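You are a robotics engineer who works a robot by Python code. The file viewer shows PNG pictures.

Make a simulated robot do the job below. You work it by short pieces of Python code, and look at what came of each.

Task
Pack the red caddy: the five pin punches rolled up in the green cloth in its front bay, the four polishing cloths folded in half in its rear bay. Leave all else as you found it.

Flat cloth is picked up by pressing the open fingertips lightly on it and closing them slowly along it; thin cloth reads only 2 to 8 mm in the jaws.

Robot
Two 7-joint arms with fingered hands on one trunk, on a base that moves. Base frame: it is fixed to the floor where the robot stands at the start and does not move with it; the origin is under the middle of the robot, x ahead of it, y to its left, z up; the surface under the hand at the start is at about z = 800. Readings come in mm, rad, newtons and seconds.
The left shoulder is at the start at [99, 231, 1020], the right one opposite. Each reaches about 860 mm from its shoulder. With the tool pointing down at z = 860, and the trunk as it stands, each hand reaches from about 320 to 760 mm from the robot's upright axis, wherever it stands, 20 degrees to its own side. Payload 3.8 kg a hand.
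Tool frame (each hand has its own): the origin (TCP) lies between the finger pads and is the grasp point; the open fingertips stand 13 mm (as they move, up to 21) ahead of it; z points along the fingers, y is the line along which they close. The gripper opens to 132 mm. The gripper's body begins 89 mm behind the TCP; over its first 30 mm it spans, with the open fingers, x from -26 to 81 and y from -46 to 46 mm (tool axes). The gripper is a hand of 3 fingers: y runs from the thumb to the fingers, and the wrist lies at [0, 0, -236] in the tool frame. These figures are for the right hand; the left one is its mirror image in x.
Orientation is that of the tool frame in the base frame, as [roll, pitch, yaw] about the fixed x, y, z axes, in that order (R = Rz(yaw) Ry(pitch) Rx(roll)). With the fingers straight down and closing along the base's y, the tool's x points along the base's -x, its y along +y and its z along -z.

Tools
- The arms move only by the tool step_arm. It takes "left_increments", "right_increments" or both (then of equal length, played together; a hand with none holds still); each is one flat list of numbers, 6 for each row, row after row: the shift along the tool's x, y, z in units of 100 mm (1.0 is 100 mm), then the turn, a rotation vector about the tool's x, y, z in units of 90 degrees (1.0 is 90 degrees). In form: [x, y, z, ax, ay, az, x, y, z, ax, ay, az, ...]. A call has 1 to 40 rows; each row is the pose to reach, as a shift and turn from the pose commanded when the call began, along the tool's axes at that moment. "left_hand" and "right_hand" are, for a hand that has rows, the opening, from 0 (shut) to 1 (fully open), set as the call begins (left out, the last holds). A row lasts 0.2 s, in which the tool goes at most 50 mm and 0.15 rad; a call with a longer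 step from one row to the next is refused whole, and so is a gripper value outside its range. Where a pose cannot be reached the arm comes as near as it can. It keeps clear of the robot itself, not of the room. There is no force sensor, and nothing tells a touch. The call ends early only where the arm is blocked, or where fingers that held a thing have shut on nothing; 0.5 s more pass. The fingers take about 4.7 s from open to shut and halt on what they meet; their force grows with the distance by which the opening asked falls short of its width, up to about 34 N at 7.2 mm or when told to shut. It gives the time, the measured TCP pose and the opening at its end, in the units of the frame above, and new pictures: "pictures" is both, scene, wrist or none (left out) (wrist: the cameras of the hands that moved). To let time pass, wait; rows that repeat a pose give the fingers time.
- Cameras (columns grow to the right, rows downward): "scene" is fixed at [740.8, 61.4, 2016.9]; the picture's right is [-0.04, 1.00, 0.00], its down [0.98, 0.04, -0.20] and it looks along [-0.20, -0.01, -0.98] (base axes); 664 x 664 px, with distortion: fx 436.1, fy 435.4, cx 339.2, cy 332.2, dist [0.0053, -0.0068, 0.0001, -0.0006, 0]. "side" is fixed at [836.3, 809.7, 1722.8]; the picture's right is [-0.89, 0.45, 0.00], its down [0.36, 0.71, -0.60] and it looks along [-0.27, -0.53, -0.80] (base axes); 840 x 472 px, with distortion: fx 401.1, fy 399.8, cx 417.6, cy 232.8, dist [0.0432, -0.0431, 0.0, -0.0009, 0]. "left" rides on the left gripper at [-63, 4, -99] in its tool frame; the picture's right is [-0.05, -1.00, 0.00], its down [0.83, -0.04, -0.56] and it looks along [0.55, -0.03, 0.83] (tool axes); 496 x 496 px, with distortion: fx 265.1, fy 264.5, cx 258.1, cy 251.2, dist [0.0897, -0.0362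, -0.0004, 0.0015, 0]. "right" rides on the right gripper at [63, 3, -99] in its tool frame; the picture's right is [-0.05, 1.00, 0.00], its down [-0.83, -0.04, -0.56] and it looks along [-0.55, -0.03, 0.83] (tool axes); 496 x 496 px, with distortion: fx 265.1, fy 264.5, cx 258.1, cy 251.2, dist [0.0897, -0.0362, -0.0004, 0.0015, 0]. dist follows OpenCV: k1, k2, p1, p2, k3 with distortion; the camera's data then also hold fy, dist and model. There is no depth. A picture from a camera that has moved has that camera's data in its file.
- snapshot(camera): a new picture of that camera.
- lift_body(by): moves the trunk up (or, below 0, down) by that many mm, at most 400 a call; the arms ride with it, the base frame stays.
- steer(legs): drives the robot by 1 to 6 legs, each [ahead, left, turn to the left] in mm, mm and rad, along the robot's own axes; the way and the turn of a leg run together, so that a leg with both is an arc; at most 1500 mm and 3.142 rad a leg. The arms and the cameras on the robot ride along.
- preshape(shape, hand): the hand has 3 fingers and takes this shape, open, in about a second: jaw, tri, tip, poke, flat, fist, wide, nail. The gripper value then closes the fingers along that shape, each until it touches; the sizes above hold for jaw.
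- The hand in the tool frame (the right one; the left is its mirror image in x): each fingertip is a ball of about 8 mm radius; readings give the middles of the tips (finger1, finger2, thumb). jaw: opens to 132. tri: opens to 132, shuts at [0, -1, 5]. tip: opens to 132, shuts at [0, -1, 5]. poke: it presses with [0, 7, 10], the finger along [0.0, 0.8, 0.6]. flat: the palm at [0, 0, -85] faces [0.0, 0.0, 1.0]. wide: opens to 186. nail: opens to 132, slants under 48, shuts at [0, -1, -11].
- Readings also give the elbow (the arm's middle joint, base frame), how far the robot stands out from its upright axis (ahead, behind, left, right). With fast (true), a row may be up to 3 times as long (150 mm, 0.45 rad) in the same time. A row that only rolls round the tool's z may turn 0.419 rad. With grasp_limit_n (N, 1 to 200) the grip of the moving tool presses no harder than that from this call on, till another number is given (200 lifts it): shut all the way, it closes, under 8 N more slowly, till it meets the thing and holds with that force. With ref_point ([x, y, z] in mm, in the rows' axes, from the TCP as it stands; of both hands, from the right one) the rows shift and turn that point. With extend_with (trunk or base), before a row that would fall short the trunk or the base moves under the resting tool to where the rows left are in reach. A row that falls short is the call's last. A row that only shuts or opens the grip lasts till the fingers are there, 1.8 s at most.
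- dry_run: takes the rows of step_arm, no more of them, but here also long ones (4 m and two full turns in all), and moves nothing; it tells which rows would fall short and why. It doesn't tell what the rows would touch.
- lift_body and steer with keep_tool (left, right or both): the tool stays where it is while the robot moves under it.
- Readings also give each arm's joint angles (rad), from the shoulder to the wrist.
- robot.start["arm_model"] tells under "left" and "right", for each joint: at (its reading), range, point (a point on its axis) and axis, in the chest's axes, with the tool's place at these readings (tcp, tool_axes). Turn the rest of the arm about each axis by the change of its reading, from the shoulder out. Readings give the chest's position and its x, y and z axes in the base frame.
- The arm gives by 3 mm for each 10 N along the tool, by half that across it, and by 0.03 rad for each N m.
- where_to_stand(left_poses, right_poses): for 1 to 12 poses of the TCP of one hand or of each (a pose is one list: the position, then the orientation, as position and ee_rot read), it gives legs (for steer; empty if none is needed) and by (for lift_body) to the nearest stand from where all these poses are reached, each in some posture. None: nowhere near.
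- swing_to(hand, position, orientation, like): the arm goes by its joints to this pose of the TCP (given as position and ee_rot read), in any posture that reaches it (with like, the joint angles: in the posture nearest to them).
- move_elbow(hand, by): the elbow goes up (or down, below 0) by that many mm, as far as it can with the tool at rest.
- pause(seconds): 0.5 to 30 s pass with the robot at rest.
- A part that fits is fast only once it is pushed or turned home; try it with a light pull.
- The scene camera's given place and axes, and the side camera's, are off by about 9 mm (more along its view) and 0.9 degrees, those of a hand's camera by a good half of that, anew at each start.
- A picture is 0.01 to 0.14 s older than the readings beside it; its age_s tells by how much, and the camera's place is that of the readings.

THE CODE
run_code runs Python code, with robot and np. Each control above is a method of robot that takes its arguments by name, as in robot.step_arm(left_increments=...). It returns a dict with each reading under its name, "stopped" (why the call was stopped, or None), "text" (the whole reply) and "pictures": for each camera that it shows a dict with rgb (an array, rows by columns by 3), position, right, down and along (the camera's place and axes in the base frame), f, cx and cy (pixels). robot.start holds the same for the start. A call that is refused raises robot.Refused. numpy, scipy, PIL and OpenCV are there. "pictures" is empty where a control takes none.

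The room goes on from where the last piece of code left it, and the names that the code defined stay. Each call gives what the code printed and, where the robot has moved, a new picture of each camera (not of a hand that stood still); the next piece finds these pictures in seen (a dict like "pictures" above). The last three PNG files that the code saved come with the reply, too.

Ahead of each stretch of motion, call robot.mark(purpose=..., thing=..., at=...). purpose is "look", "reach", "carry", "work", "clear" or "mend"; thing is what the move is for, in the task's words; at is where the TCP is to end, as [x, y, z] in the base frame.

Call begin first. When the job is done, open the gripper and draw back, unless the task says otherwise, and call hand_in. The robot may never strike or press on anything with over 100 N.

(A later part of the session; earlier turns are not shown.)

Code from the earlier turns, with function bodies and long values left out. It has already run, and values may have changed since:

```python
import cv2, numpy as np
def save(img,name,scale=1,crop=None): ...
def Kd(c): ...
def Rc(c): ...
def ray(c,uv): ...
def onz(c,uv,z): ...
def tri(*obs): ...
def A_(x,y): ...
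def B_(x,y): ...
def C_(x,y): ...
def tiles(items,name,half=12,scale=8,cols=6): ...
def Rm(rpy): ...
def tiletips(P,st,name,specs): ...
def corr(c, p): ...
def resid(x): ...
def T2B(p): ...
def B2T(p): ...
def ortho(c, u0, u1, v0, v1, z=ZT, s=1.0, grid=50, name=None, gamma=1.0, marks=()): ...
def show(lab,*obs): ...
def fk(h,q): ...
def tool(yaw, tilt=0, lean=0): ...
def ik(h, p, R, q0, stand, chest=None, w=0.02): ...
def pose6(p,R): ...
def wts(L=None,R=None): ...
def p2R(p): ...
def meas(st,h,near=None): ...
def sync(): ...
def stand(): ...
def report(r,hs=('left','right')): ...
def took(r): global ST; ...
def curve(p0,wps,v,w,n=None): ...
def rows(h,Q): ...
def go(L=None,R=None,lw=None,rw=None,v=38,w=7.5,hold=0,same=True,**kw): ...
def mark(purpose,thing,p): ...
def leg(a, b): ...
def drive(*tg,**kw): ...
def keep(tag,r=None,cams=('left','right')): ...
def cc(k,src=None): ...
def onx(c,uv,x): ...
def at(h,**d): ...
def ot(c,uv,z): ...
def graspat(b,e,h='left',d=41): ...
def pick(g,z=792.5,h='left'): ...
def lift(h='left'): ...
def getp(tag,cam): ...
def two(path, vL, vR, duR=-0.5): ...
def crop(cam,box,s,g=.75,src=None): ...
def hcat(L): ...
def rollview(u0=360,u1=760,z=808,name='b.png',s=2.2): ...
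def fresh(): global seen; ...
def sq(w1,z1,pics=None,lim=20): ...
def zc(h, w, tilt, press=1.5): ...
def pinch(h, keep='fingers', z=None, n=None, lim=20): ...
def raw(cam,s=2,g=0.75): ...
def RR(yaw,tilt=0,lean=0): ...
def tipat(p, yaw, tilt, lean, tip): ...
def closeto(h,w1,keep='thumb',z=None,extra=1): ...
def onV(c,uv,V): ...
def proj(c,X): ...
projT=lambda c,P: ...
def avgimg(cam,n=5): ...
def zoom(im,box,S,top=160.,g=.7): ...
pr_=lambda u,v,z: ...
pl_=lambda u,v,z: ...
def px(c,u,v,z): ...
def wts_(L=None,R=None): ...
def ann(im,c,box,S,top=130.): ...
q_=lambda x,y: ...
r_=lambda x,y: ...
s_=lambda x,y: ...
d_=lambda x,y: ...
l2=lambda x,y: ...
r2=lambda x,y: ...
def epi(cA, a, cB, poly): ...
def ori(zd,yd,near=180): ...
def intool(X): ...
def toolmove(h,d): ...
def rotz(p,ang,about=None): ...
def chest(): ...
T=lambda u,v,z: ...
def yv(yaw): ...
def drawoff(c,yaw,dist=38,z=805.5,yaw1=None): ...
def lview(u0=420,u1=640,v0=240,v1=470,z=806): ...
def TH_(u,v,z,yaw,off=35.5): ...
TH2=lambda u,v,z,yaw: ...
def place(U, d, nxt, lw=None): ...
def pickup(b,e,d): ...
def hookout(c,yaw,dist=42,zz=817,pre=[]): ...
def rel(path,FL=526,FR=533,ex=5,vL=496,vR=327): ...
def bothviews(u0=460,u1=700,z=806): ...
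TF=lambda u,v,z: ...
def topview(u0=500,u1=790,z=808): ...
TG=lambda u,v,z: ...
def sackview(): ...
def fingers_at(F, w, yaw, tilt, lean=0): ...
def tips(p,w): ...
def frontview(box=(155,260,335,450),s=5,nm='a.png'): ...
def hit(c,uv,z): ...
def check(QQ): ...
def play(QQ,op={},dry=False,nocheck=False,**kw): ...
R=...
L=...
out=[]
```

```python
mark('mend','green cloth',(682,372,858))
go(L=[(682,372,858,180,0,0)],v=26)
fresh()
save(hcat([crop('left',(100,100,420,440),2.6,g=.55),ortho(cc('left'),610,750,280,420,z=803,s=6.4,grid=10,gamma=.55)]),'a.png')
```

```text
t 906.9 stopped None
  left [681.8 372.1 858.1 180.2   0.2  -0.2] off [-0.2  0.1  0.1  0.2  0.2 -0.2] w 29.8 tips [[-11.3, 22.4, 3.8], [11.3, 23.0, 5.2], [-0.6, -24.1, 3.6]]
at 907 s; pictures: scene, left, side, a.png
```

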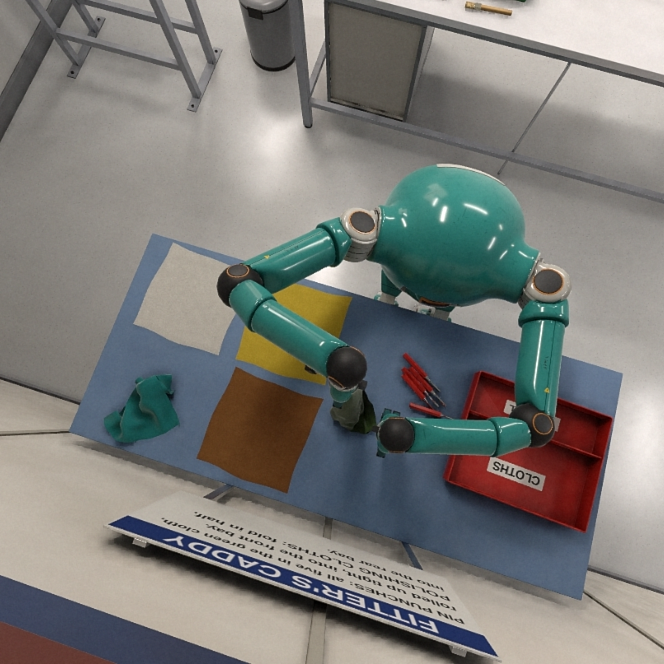

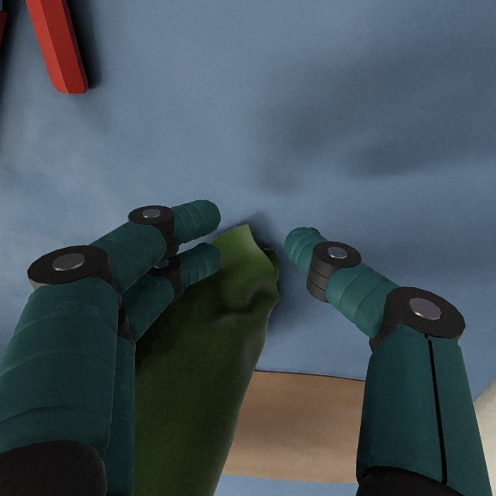

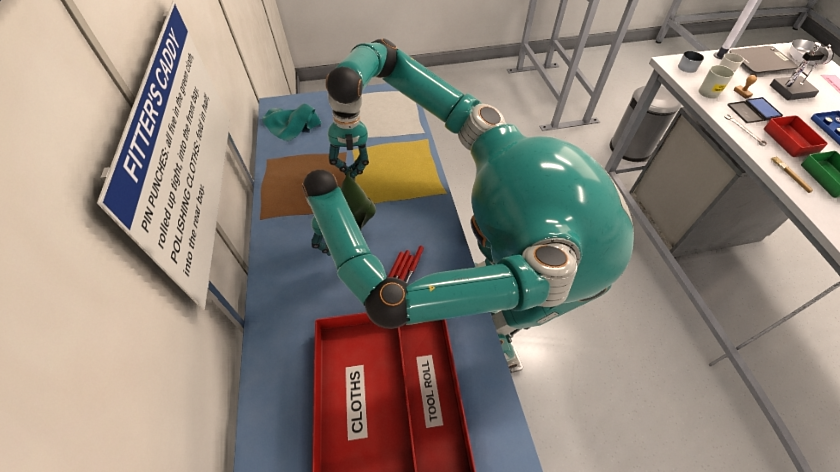

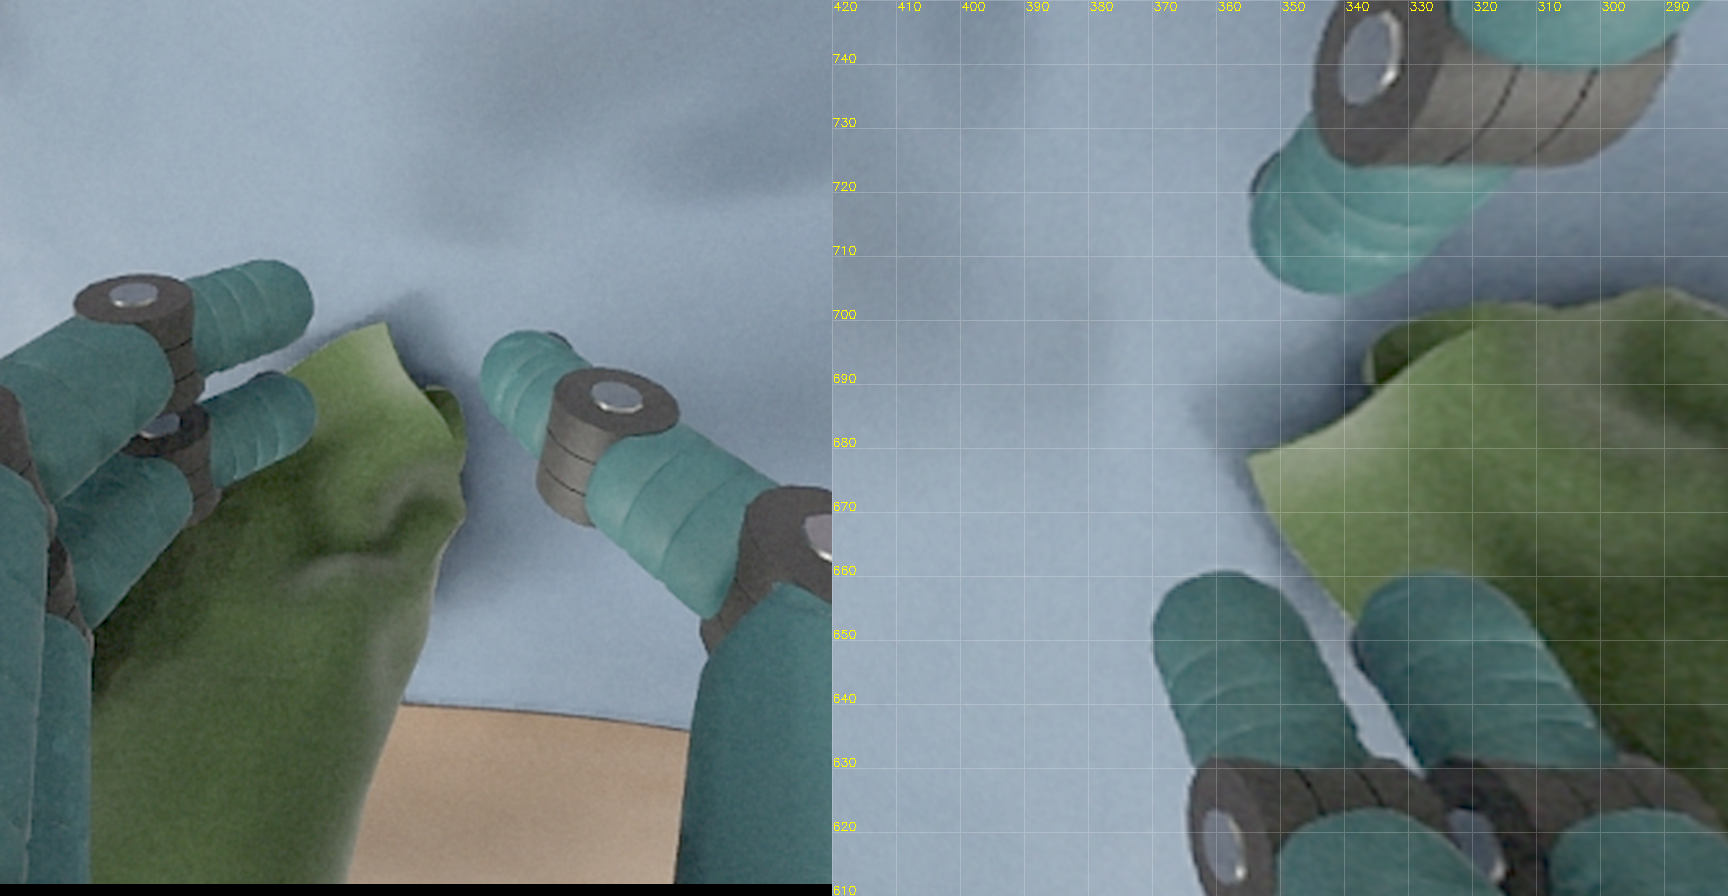

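```python
G=(654.8,330,811.2,210,0,0)
mark('mend','green cloth',G)
go(L=[(660,338,836,205,0,0),(654.8,330,822,210,0,0),G],lw=26,v=18)
fresh(); o=crop('left',(110,110,400,400),3,g=.55)
play({'left':pinch('left','thumb',z=811.2,n=5)},{'left':0},grasp_limit_n=18)
go(L=[at('left',du=6,dv=14,z=850)],v=14)
fresh()
save(hcat([o,crop('left',(110,110,400,400),3,g=.55)]),'a.png')
```

```text
t 909.1 stopped None
  left [654.5 329.5 813.3 210.   -0.1  -0.1] off [-0.3 -0.5  2.1 -0.  -0.1 -0.1] w 27.0 tips [[-11.8, 20.5, 4.8], [12.2, 21.0, 4.3], [0.0, -21.6, 4.0]]
t 911.0 stopped None
  left [666.5 336.  814.3 210.1  -0.   -0.2] off [-0.  -0.7  3.1  0.1 -0.  -0.2] w 0.0 tips [[-12.1, 5.1, 7.6], [12.6, 7.0, 5.5], [-0.5, -8.2, 5.3]]
t 912.6 stopped None
  left [672.3 350.8 851.  210.1   0.1  -0.1] off [-0.2  0.   1.   0.1  0.1 -0.1] w 0.0 tips [[-12.2, 1.7, 4.7], [12.4, 4.6, 4.9], [0.4, -5.8, 3.4]]
at 913 s; pictures: scene, left, side, a.png
```

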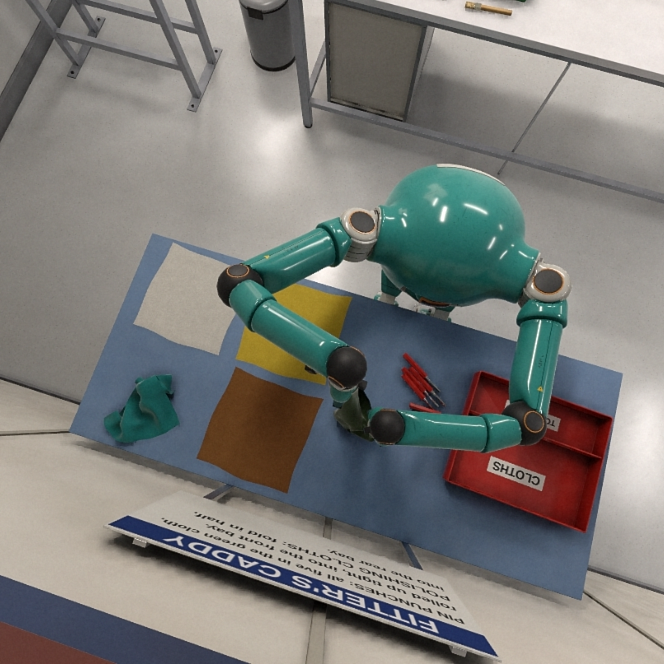

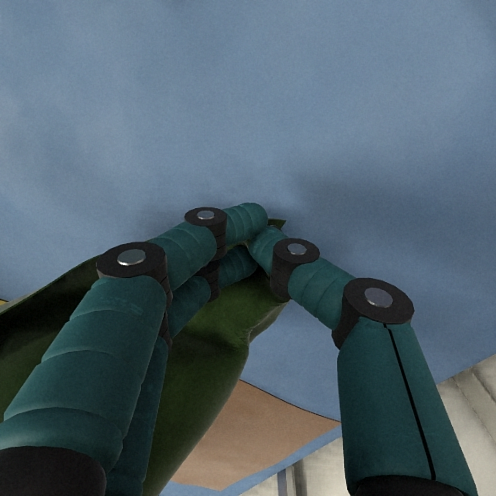

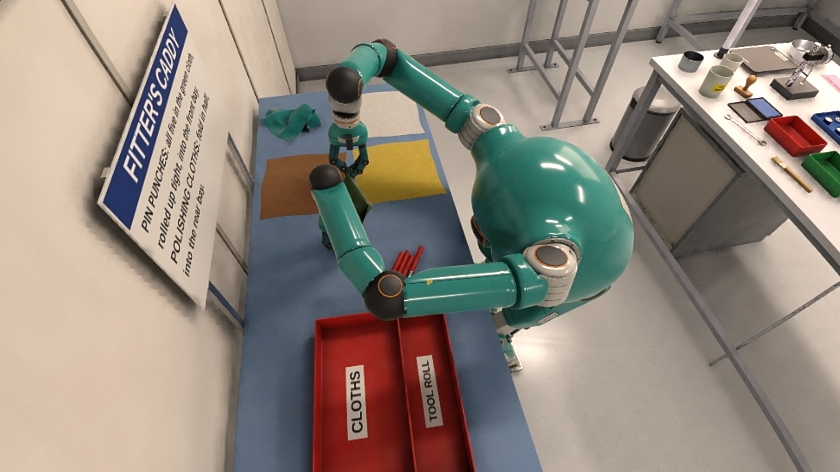

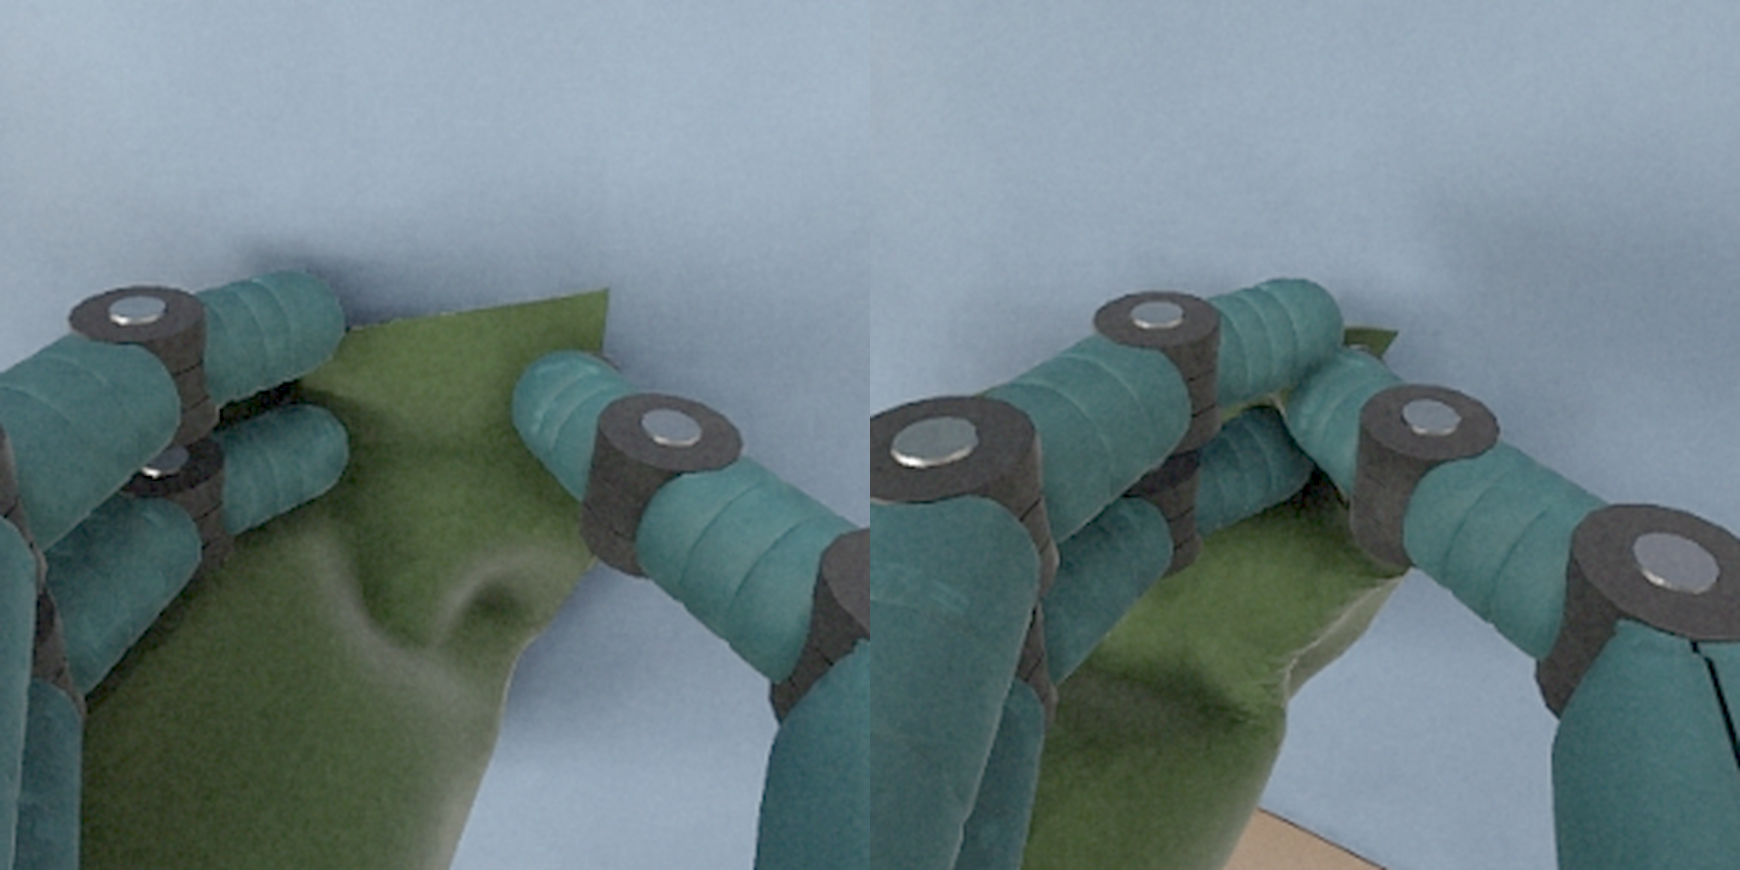

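```python
mark('mend','green cloth',(720,480,1010))
go(L=[(690,400,920,200,0,0),(720,480,1010,185,-5,0)],R=[(660,235,1010,180,-6,0),(720,225,1015,180,-8,0)],v=20)
fresh()
save(hcat([crop('side',(260,130,420,320),4.8,g=.55),crop('right',(100,100,400,470),2.46,g=.55)]),'a.png')
save(hcat([crop('left',(100,100,420,496),2.3,g=.55),crop('scene',(300,390,440,490),7,g=.55)]),'b.png')
```

```text
t 915.9 stopped None
  left [ 720.1  481.  1010.5  185.2   -4.8   -0.4] off [ 0.1  1.   0.5  0.2  0.2 -0.4] w 0.0 tips [[-12.3, 0.9, 5.1], [12.4, 4.6, 4.9], [0.4, -5.8, 3.4]]
  right [ 719.7  227.1 1014.2  180.4   -7.8   -0.1] off [-0.3  2.1 -0.8  0.4  0.2 -0.1] w 0.0 tips [[11.5, 3.5, 5.0], [-11.7, 4.3, 5.2], [0.5, -7.7, 3.7]]
at 916 s; pictures: scene, right, left, side, a.png, b.png
```

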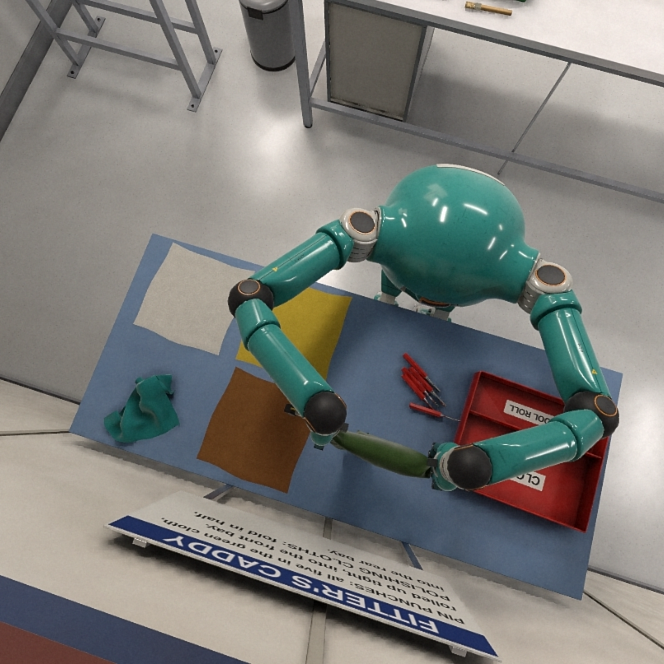

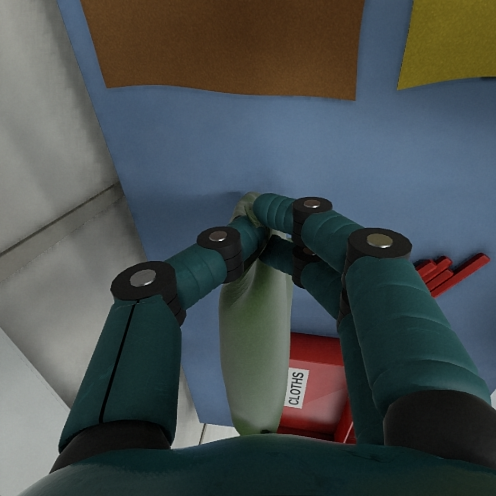

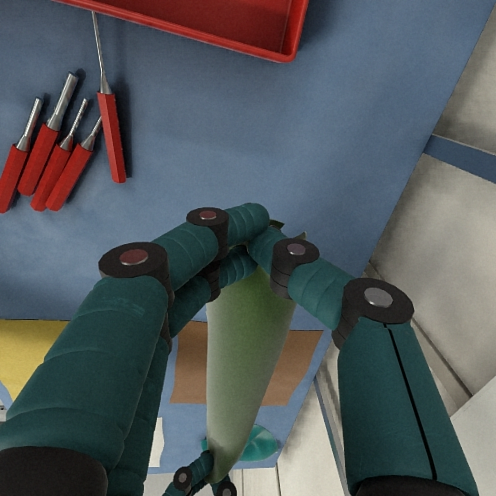

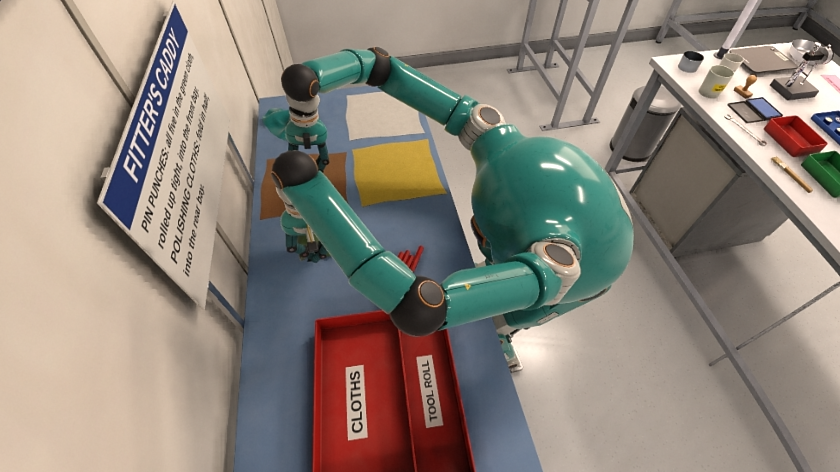

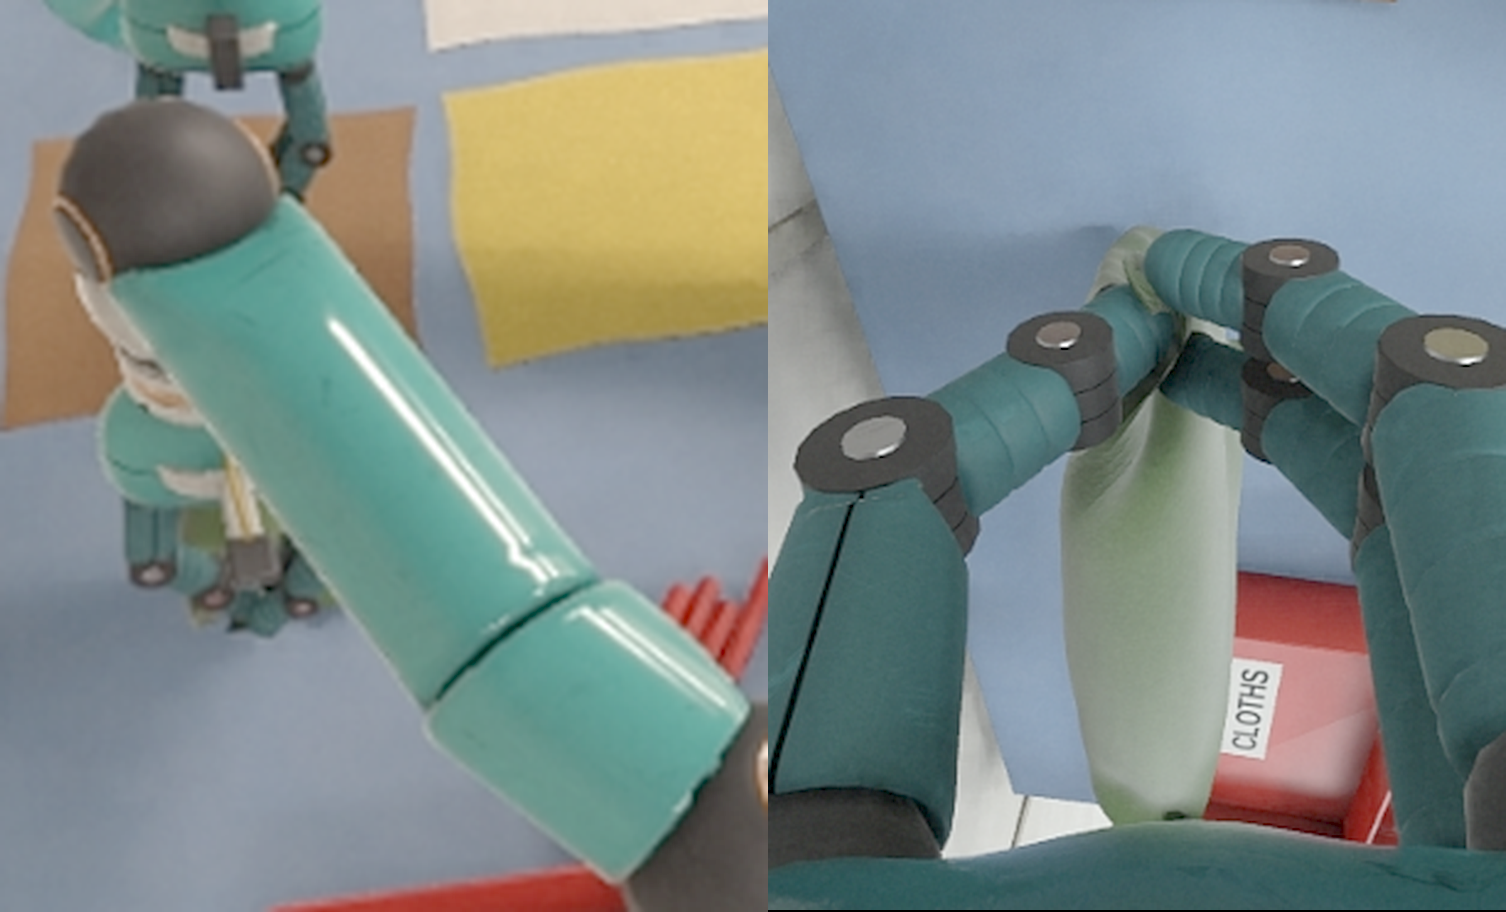

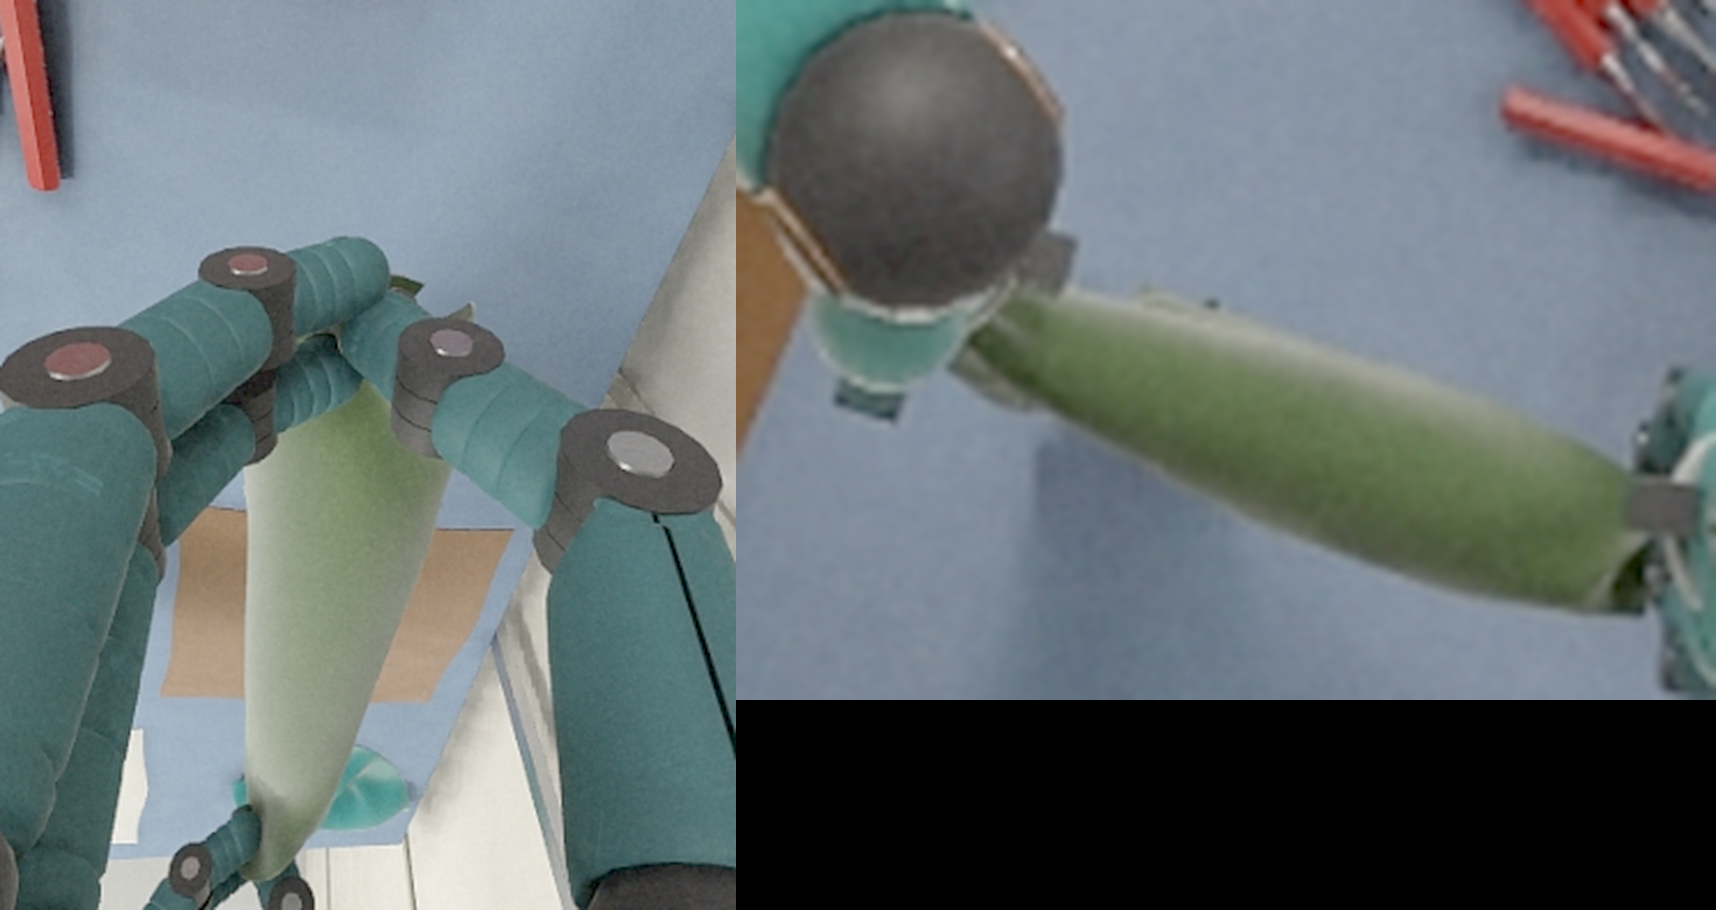

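```python
mark('mend','green cloth',(640,225,975))
go(L=[(655,470,1005,185,0,0)],R=[(640,228,985,180,0,0)],v=20)
fresh()
save(hcat([crop('side',(260,130,420,320),4.8,g=.55),crop('right',(100,100,400,470),2.46,g=.55)]),'a.png')
save(hcat([crop('left',(100,100,420,496),2.3,g=.55),crop('scene',(300,370,440,480),7,g=.55)]),'b.png')
```

```text
t 918.0 stopped None
  left [ 655.1  470.9 1005.1  185.2   -0.    -0.2] off [ 0.1  0.9  0.1  0.2 -0.  -0.2] w 0.0 tips [[-12.3, 0.9, 5.1], [12.4, 4.6, 4.9], [0.4, -5.8, 3.4]]
  right [640.1 229.5 984.5 180.2   0.2  -0.1] off [ 0.1  1.5 -0.5  0.2  0.2 -0.1] w 0.0 tips [[11.5, 3.5, 5.0], [-11.7, 4.3, 5.2], [0.5, -7.7, 3.7]]
at 918 s; pictures: scene, right, left, side, a.png, b.png
```

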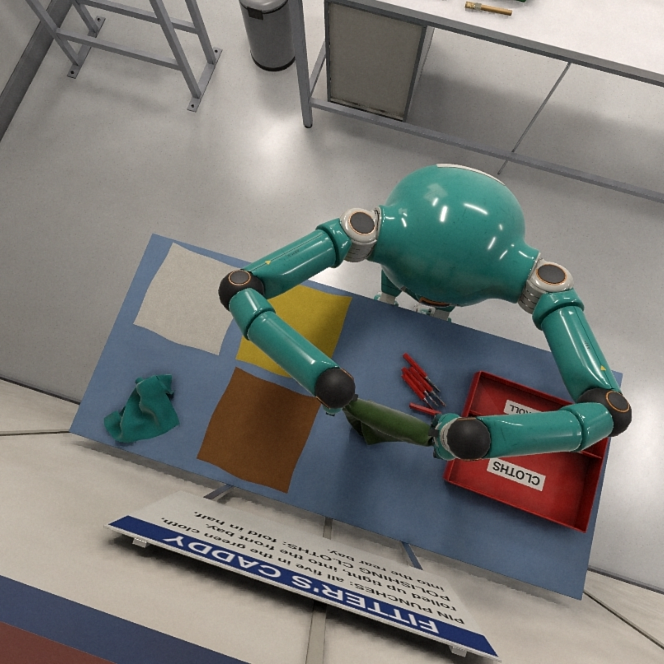

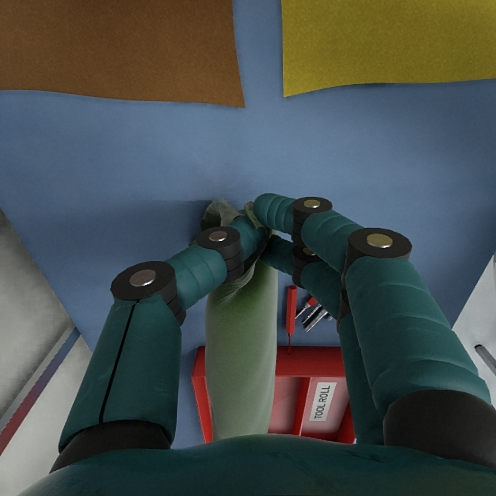

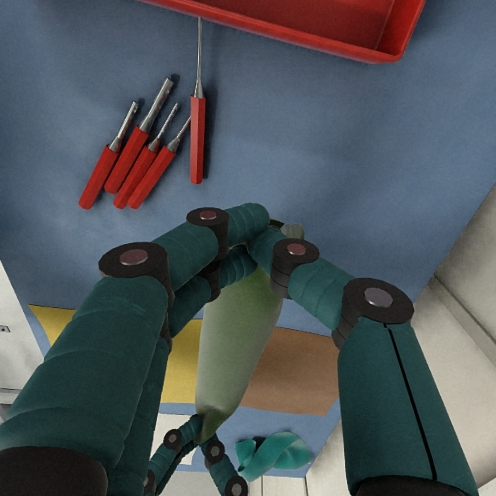

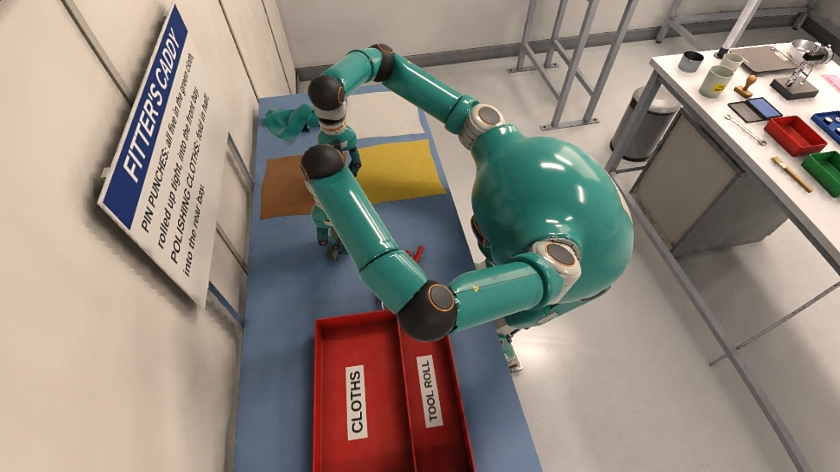

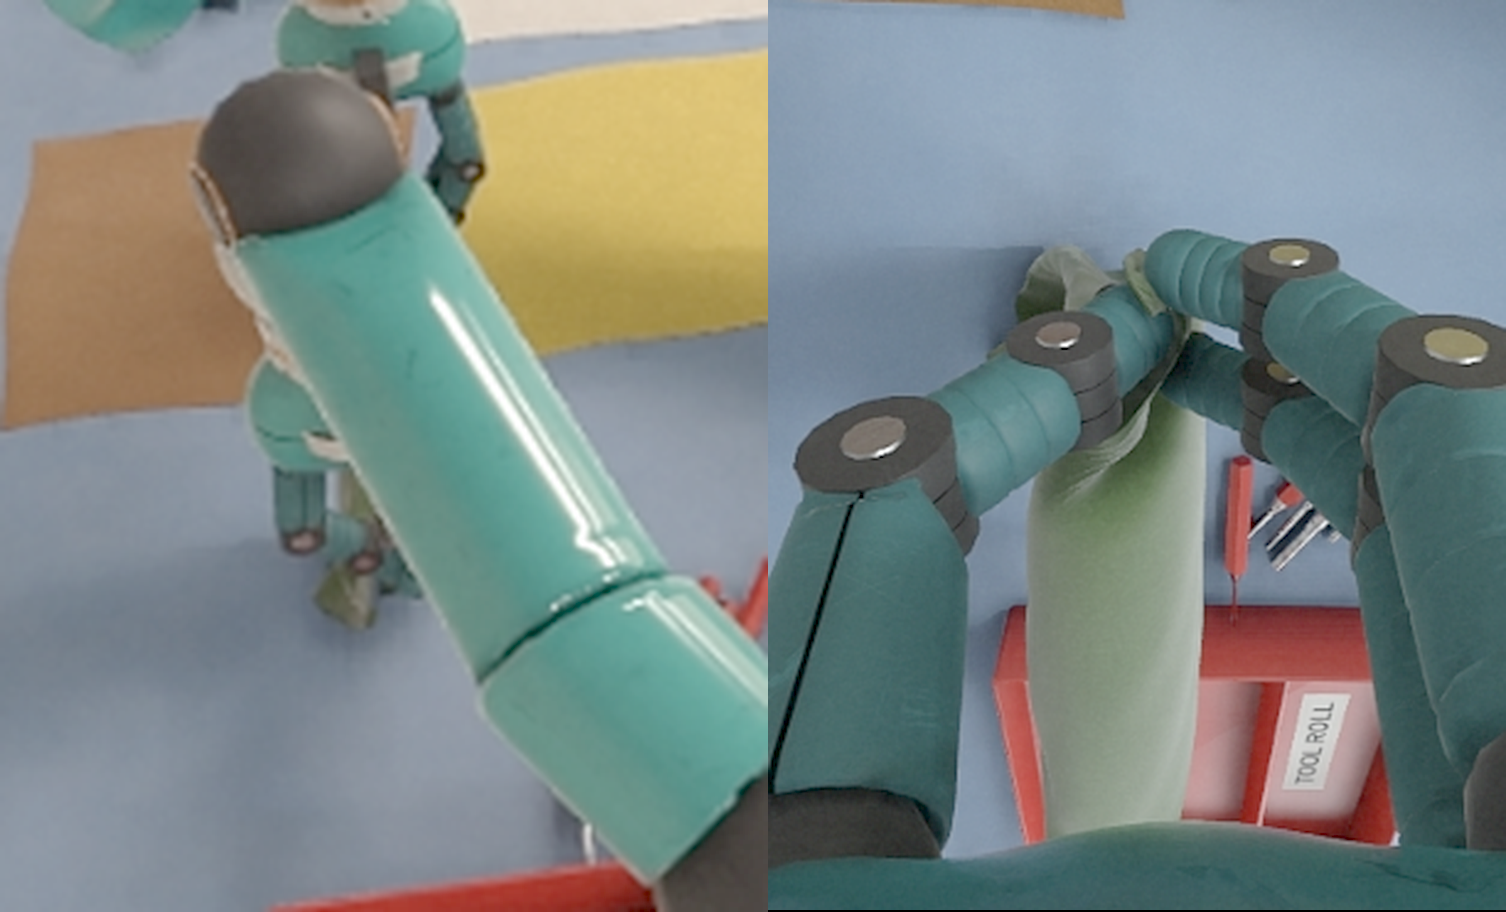

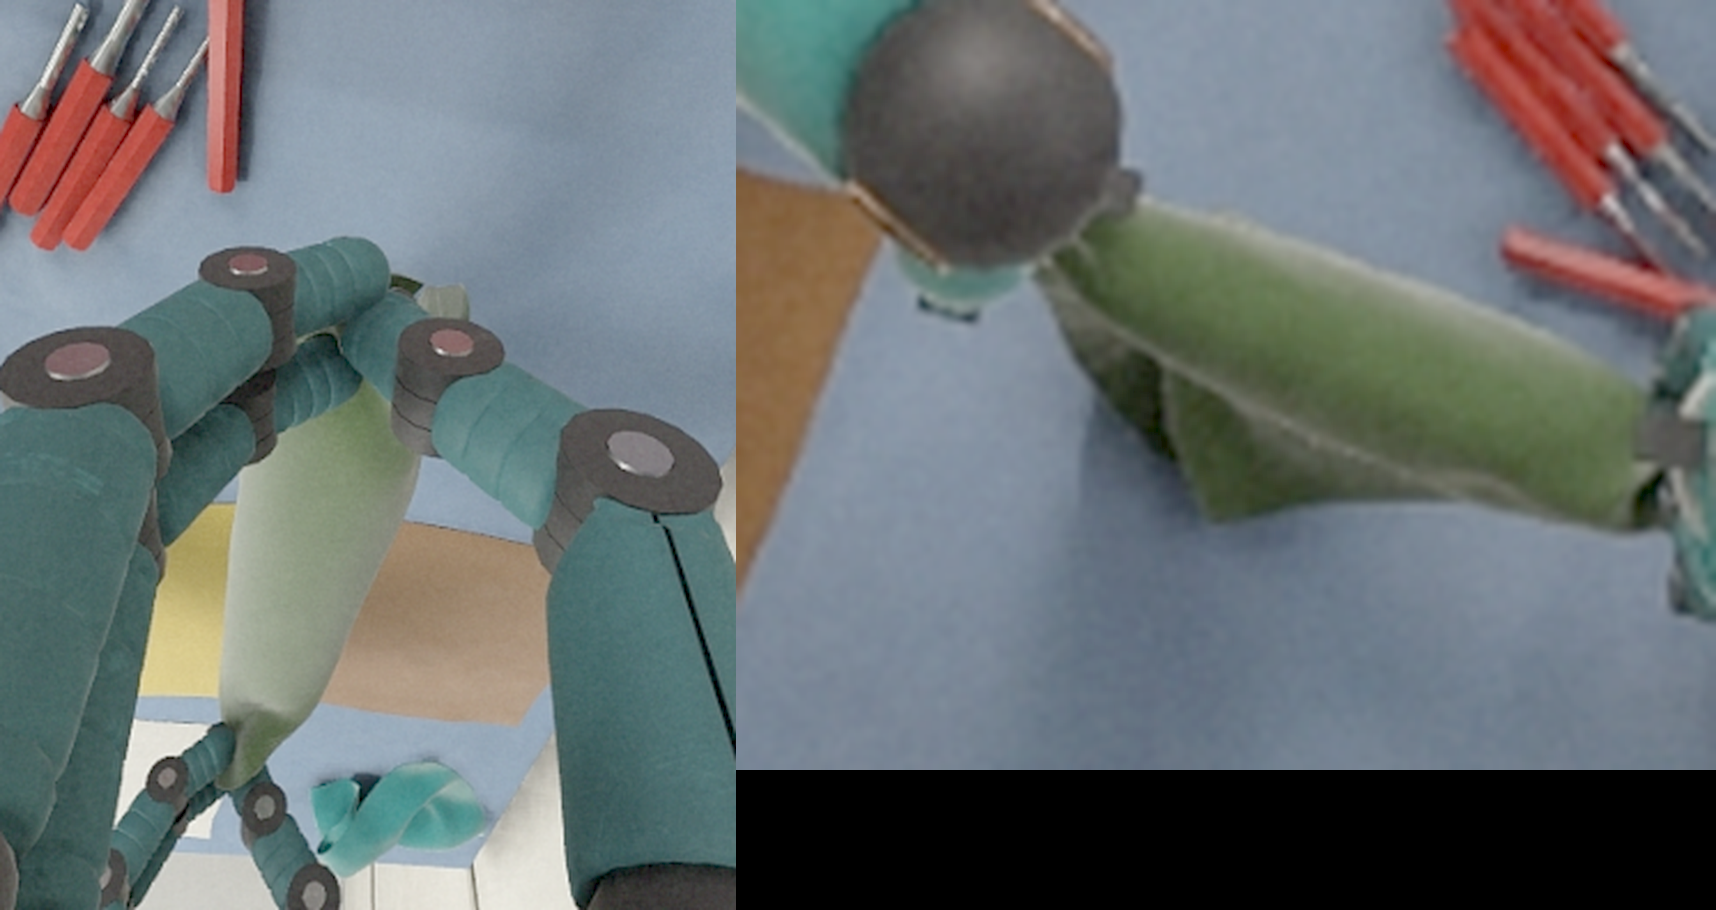

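```python
mark('mend','green cloth',(730,420,1095))
go(L=[(725,450,1075,185,-10,0)],R=[(720,275,965,180,0,0)],v=26,quiet=True)
play({'right':np.array([at('right')]*2)},{'right':34},quiet=True)
go(L=[(730,430,1100,185,-14,0)],R=[(715,235,975,180,0,5),(705,185,935,180,0,25)],v=20,hold=2)
fresh()
save(hcat([crop('side',(260,110,420,320),4.4,g=.55),crop('right',(100,100,420,470),2.5,g=.55)]),'a.png')
```

```text
t 923.8 stopped None
  left [ 730.   431.2 1100.3  185.2  -13.6    0. ] off [0.  1.2 0.3 0.2 0.4 0. ] w 0.0 tips [[-12.3, 0.9, 5.1], [12.4, 4.6, 4.9], [0.4, -5.8, 3.4]]
  right [705.1 186.  934.5 180.3   0.3  24.9] off [ 0.1  1.  -0.5  0.3  0.3 -0.1] w 34.4 tips [[12.0, 25.5, 5.2], [-11.4, 25.6, 5.4], [-0.2, -26.2, 4.1]]
at 924 s; pictures: scene, right, left, side, a.png
```

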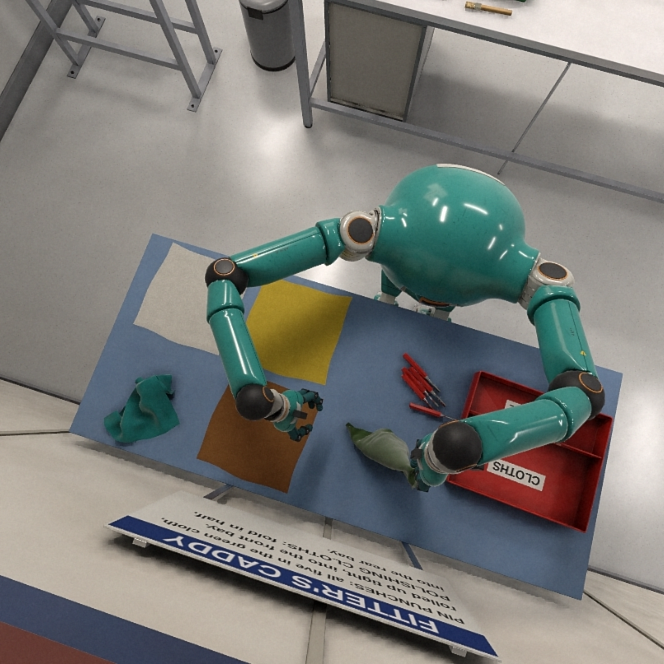

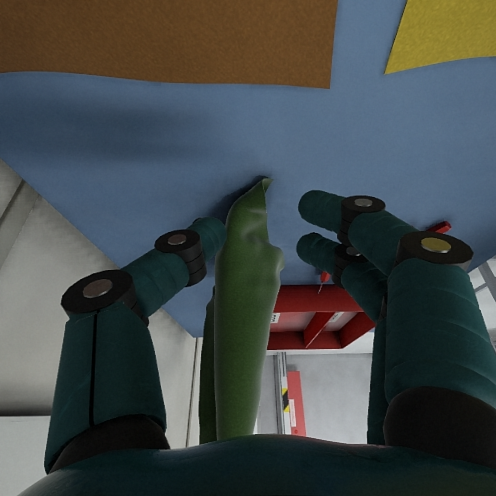

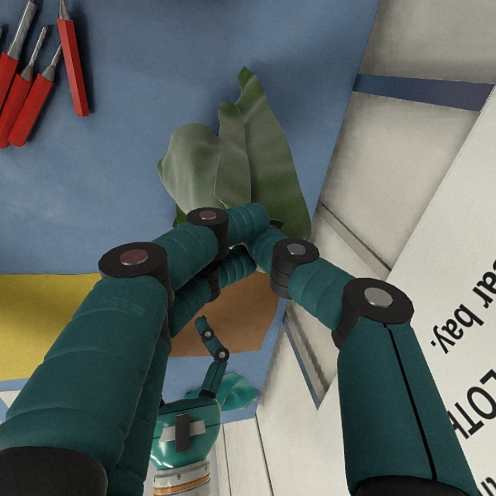

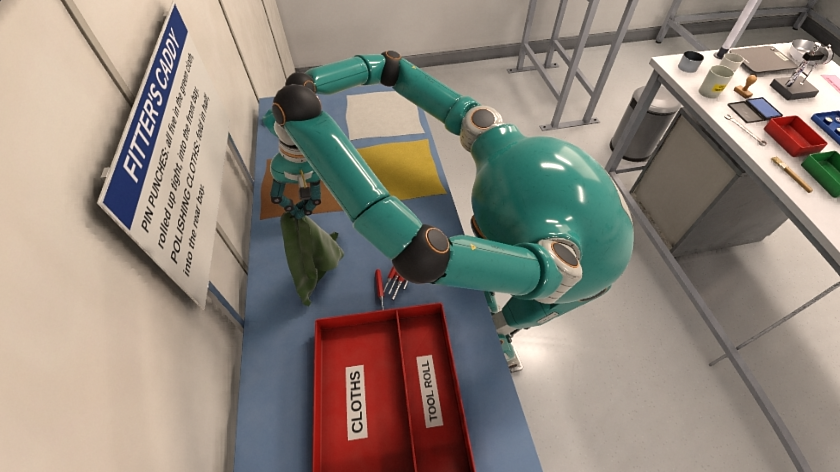

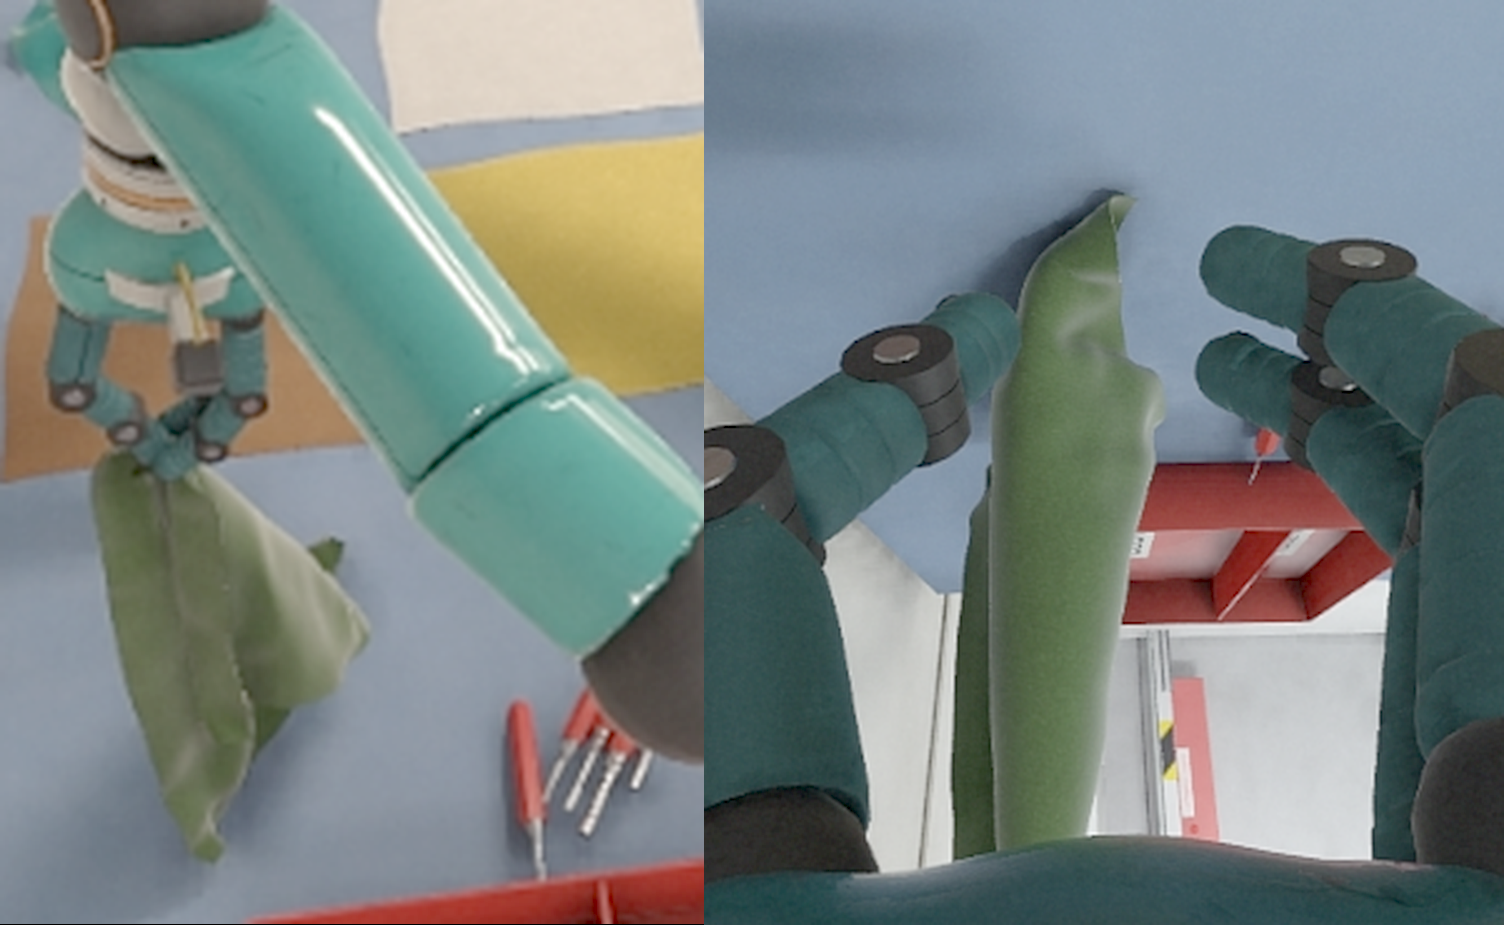

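```python
cl=dict(cc('left')); cl['rgb']=avgimg('left',4).astype(np.uint8)
cs=dict(cc('side')); cs['rgb']=avgimg('side',5).astype(np.uint8)
S={'left':cl,'side':cs}
save(hcat([crop('left',(145,55,325,250),5,g=.5,src=S),crop('side',(270,200,360,312),8.7,g=.5,src=S)]),'a.png')
```

```text
at 924 s; pictures: a.png
```

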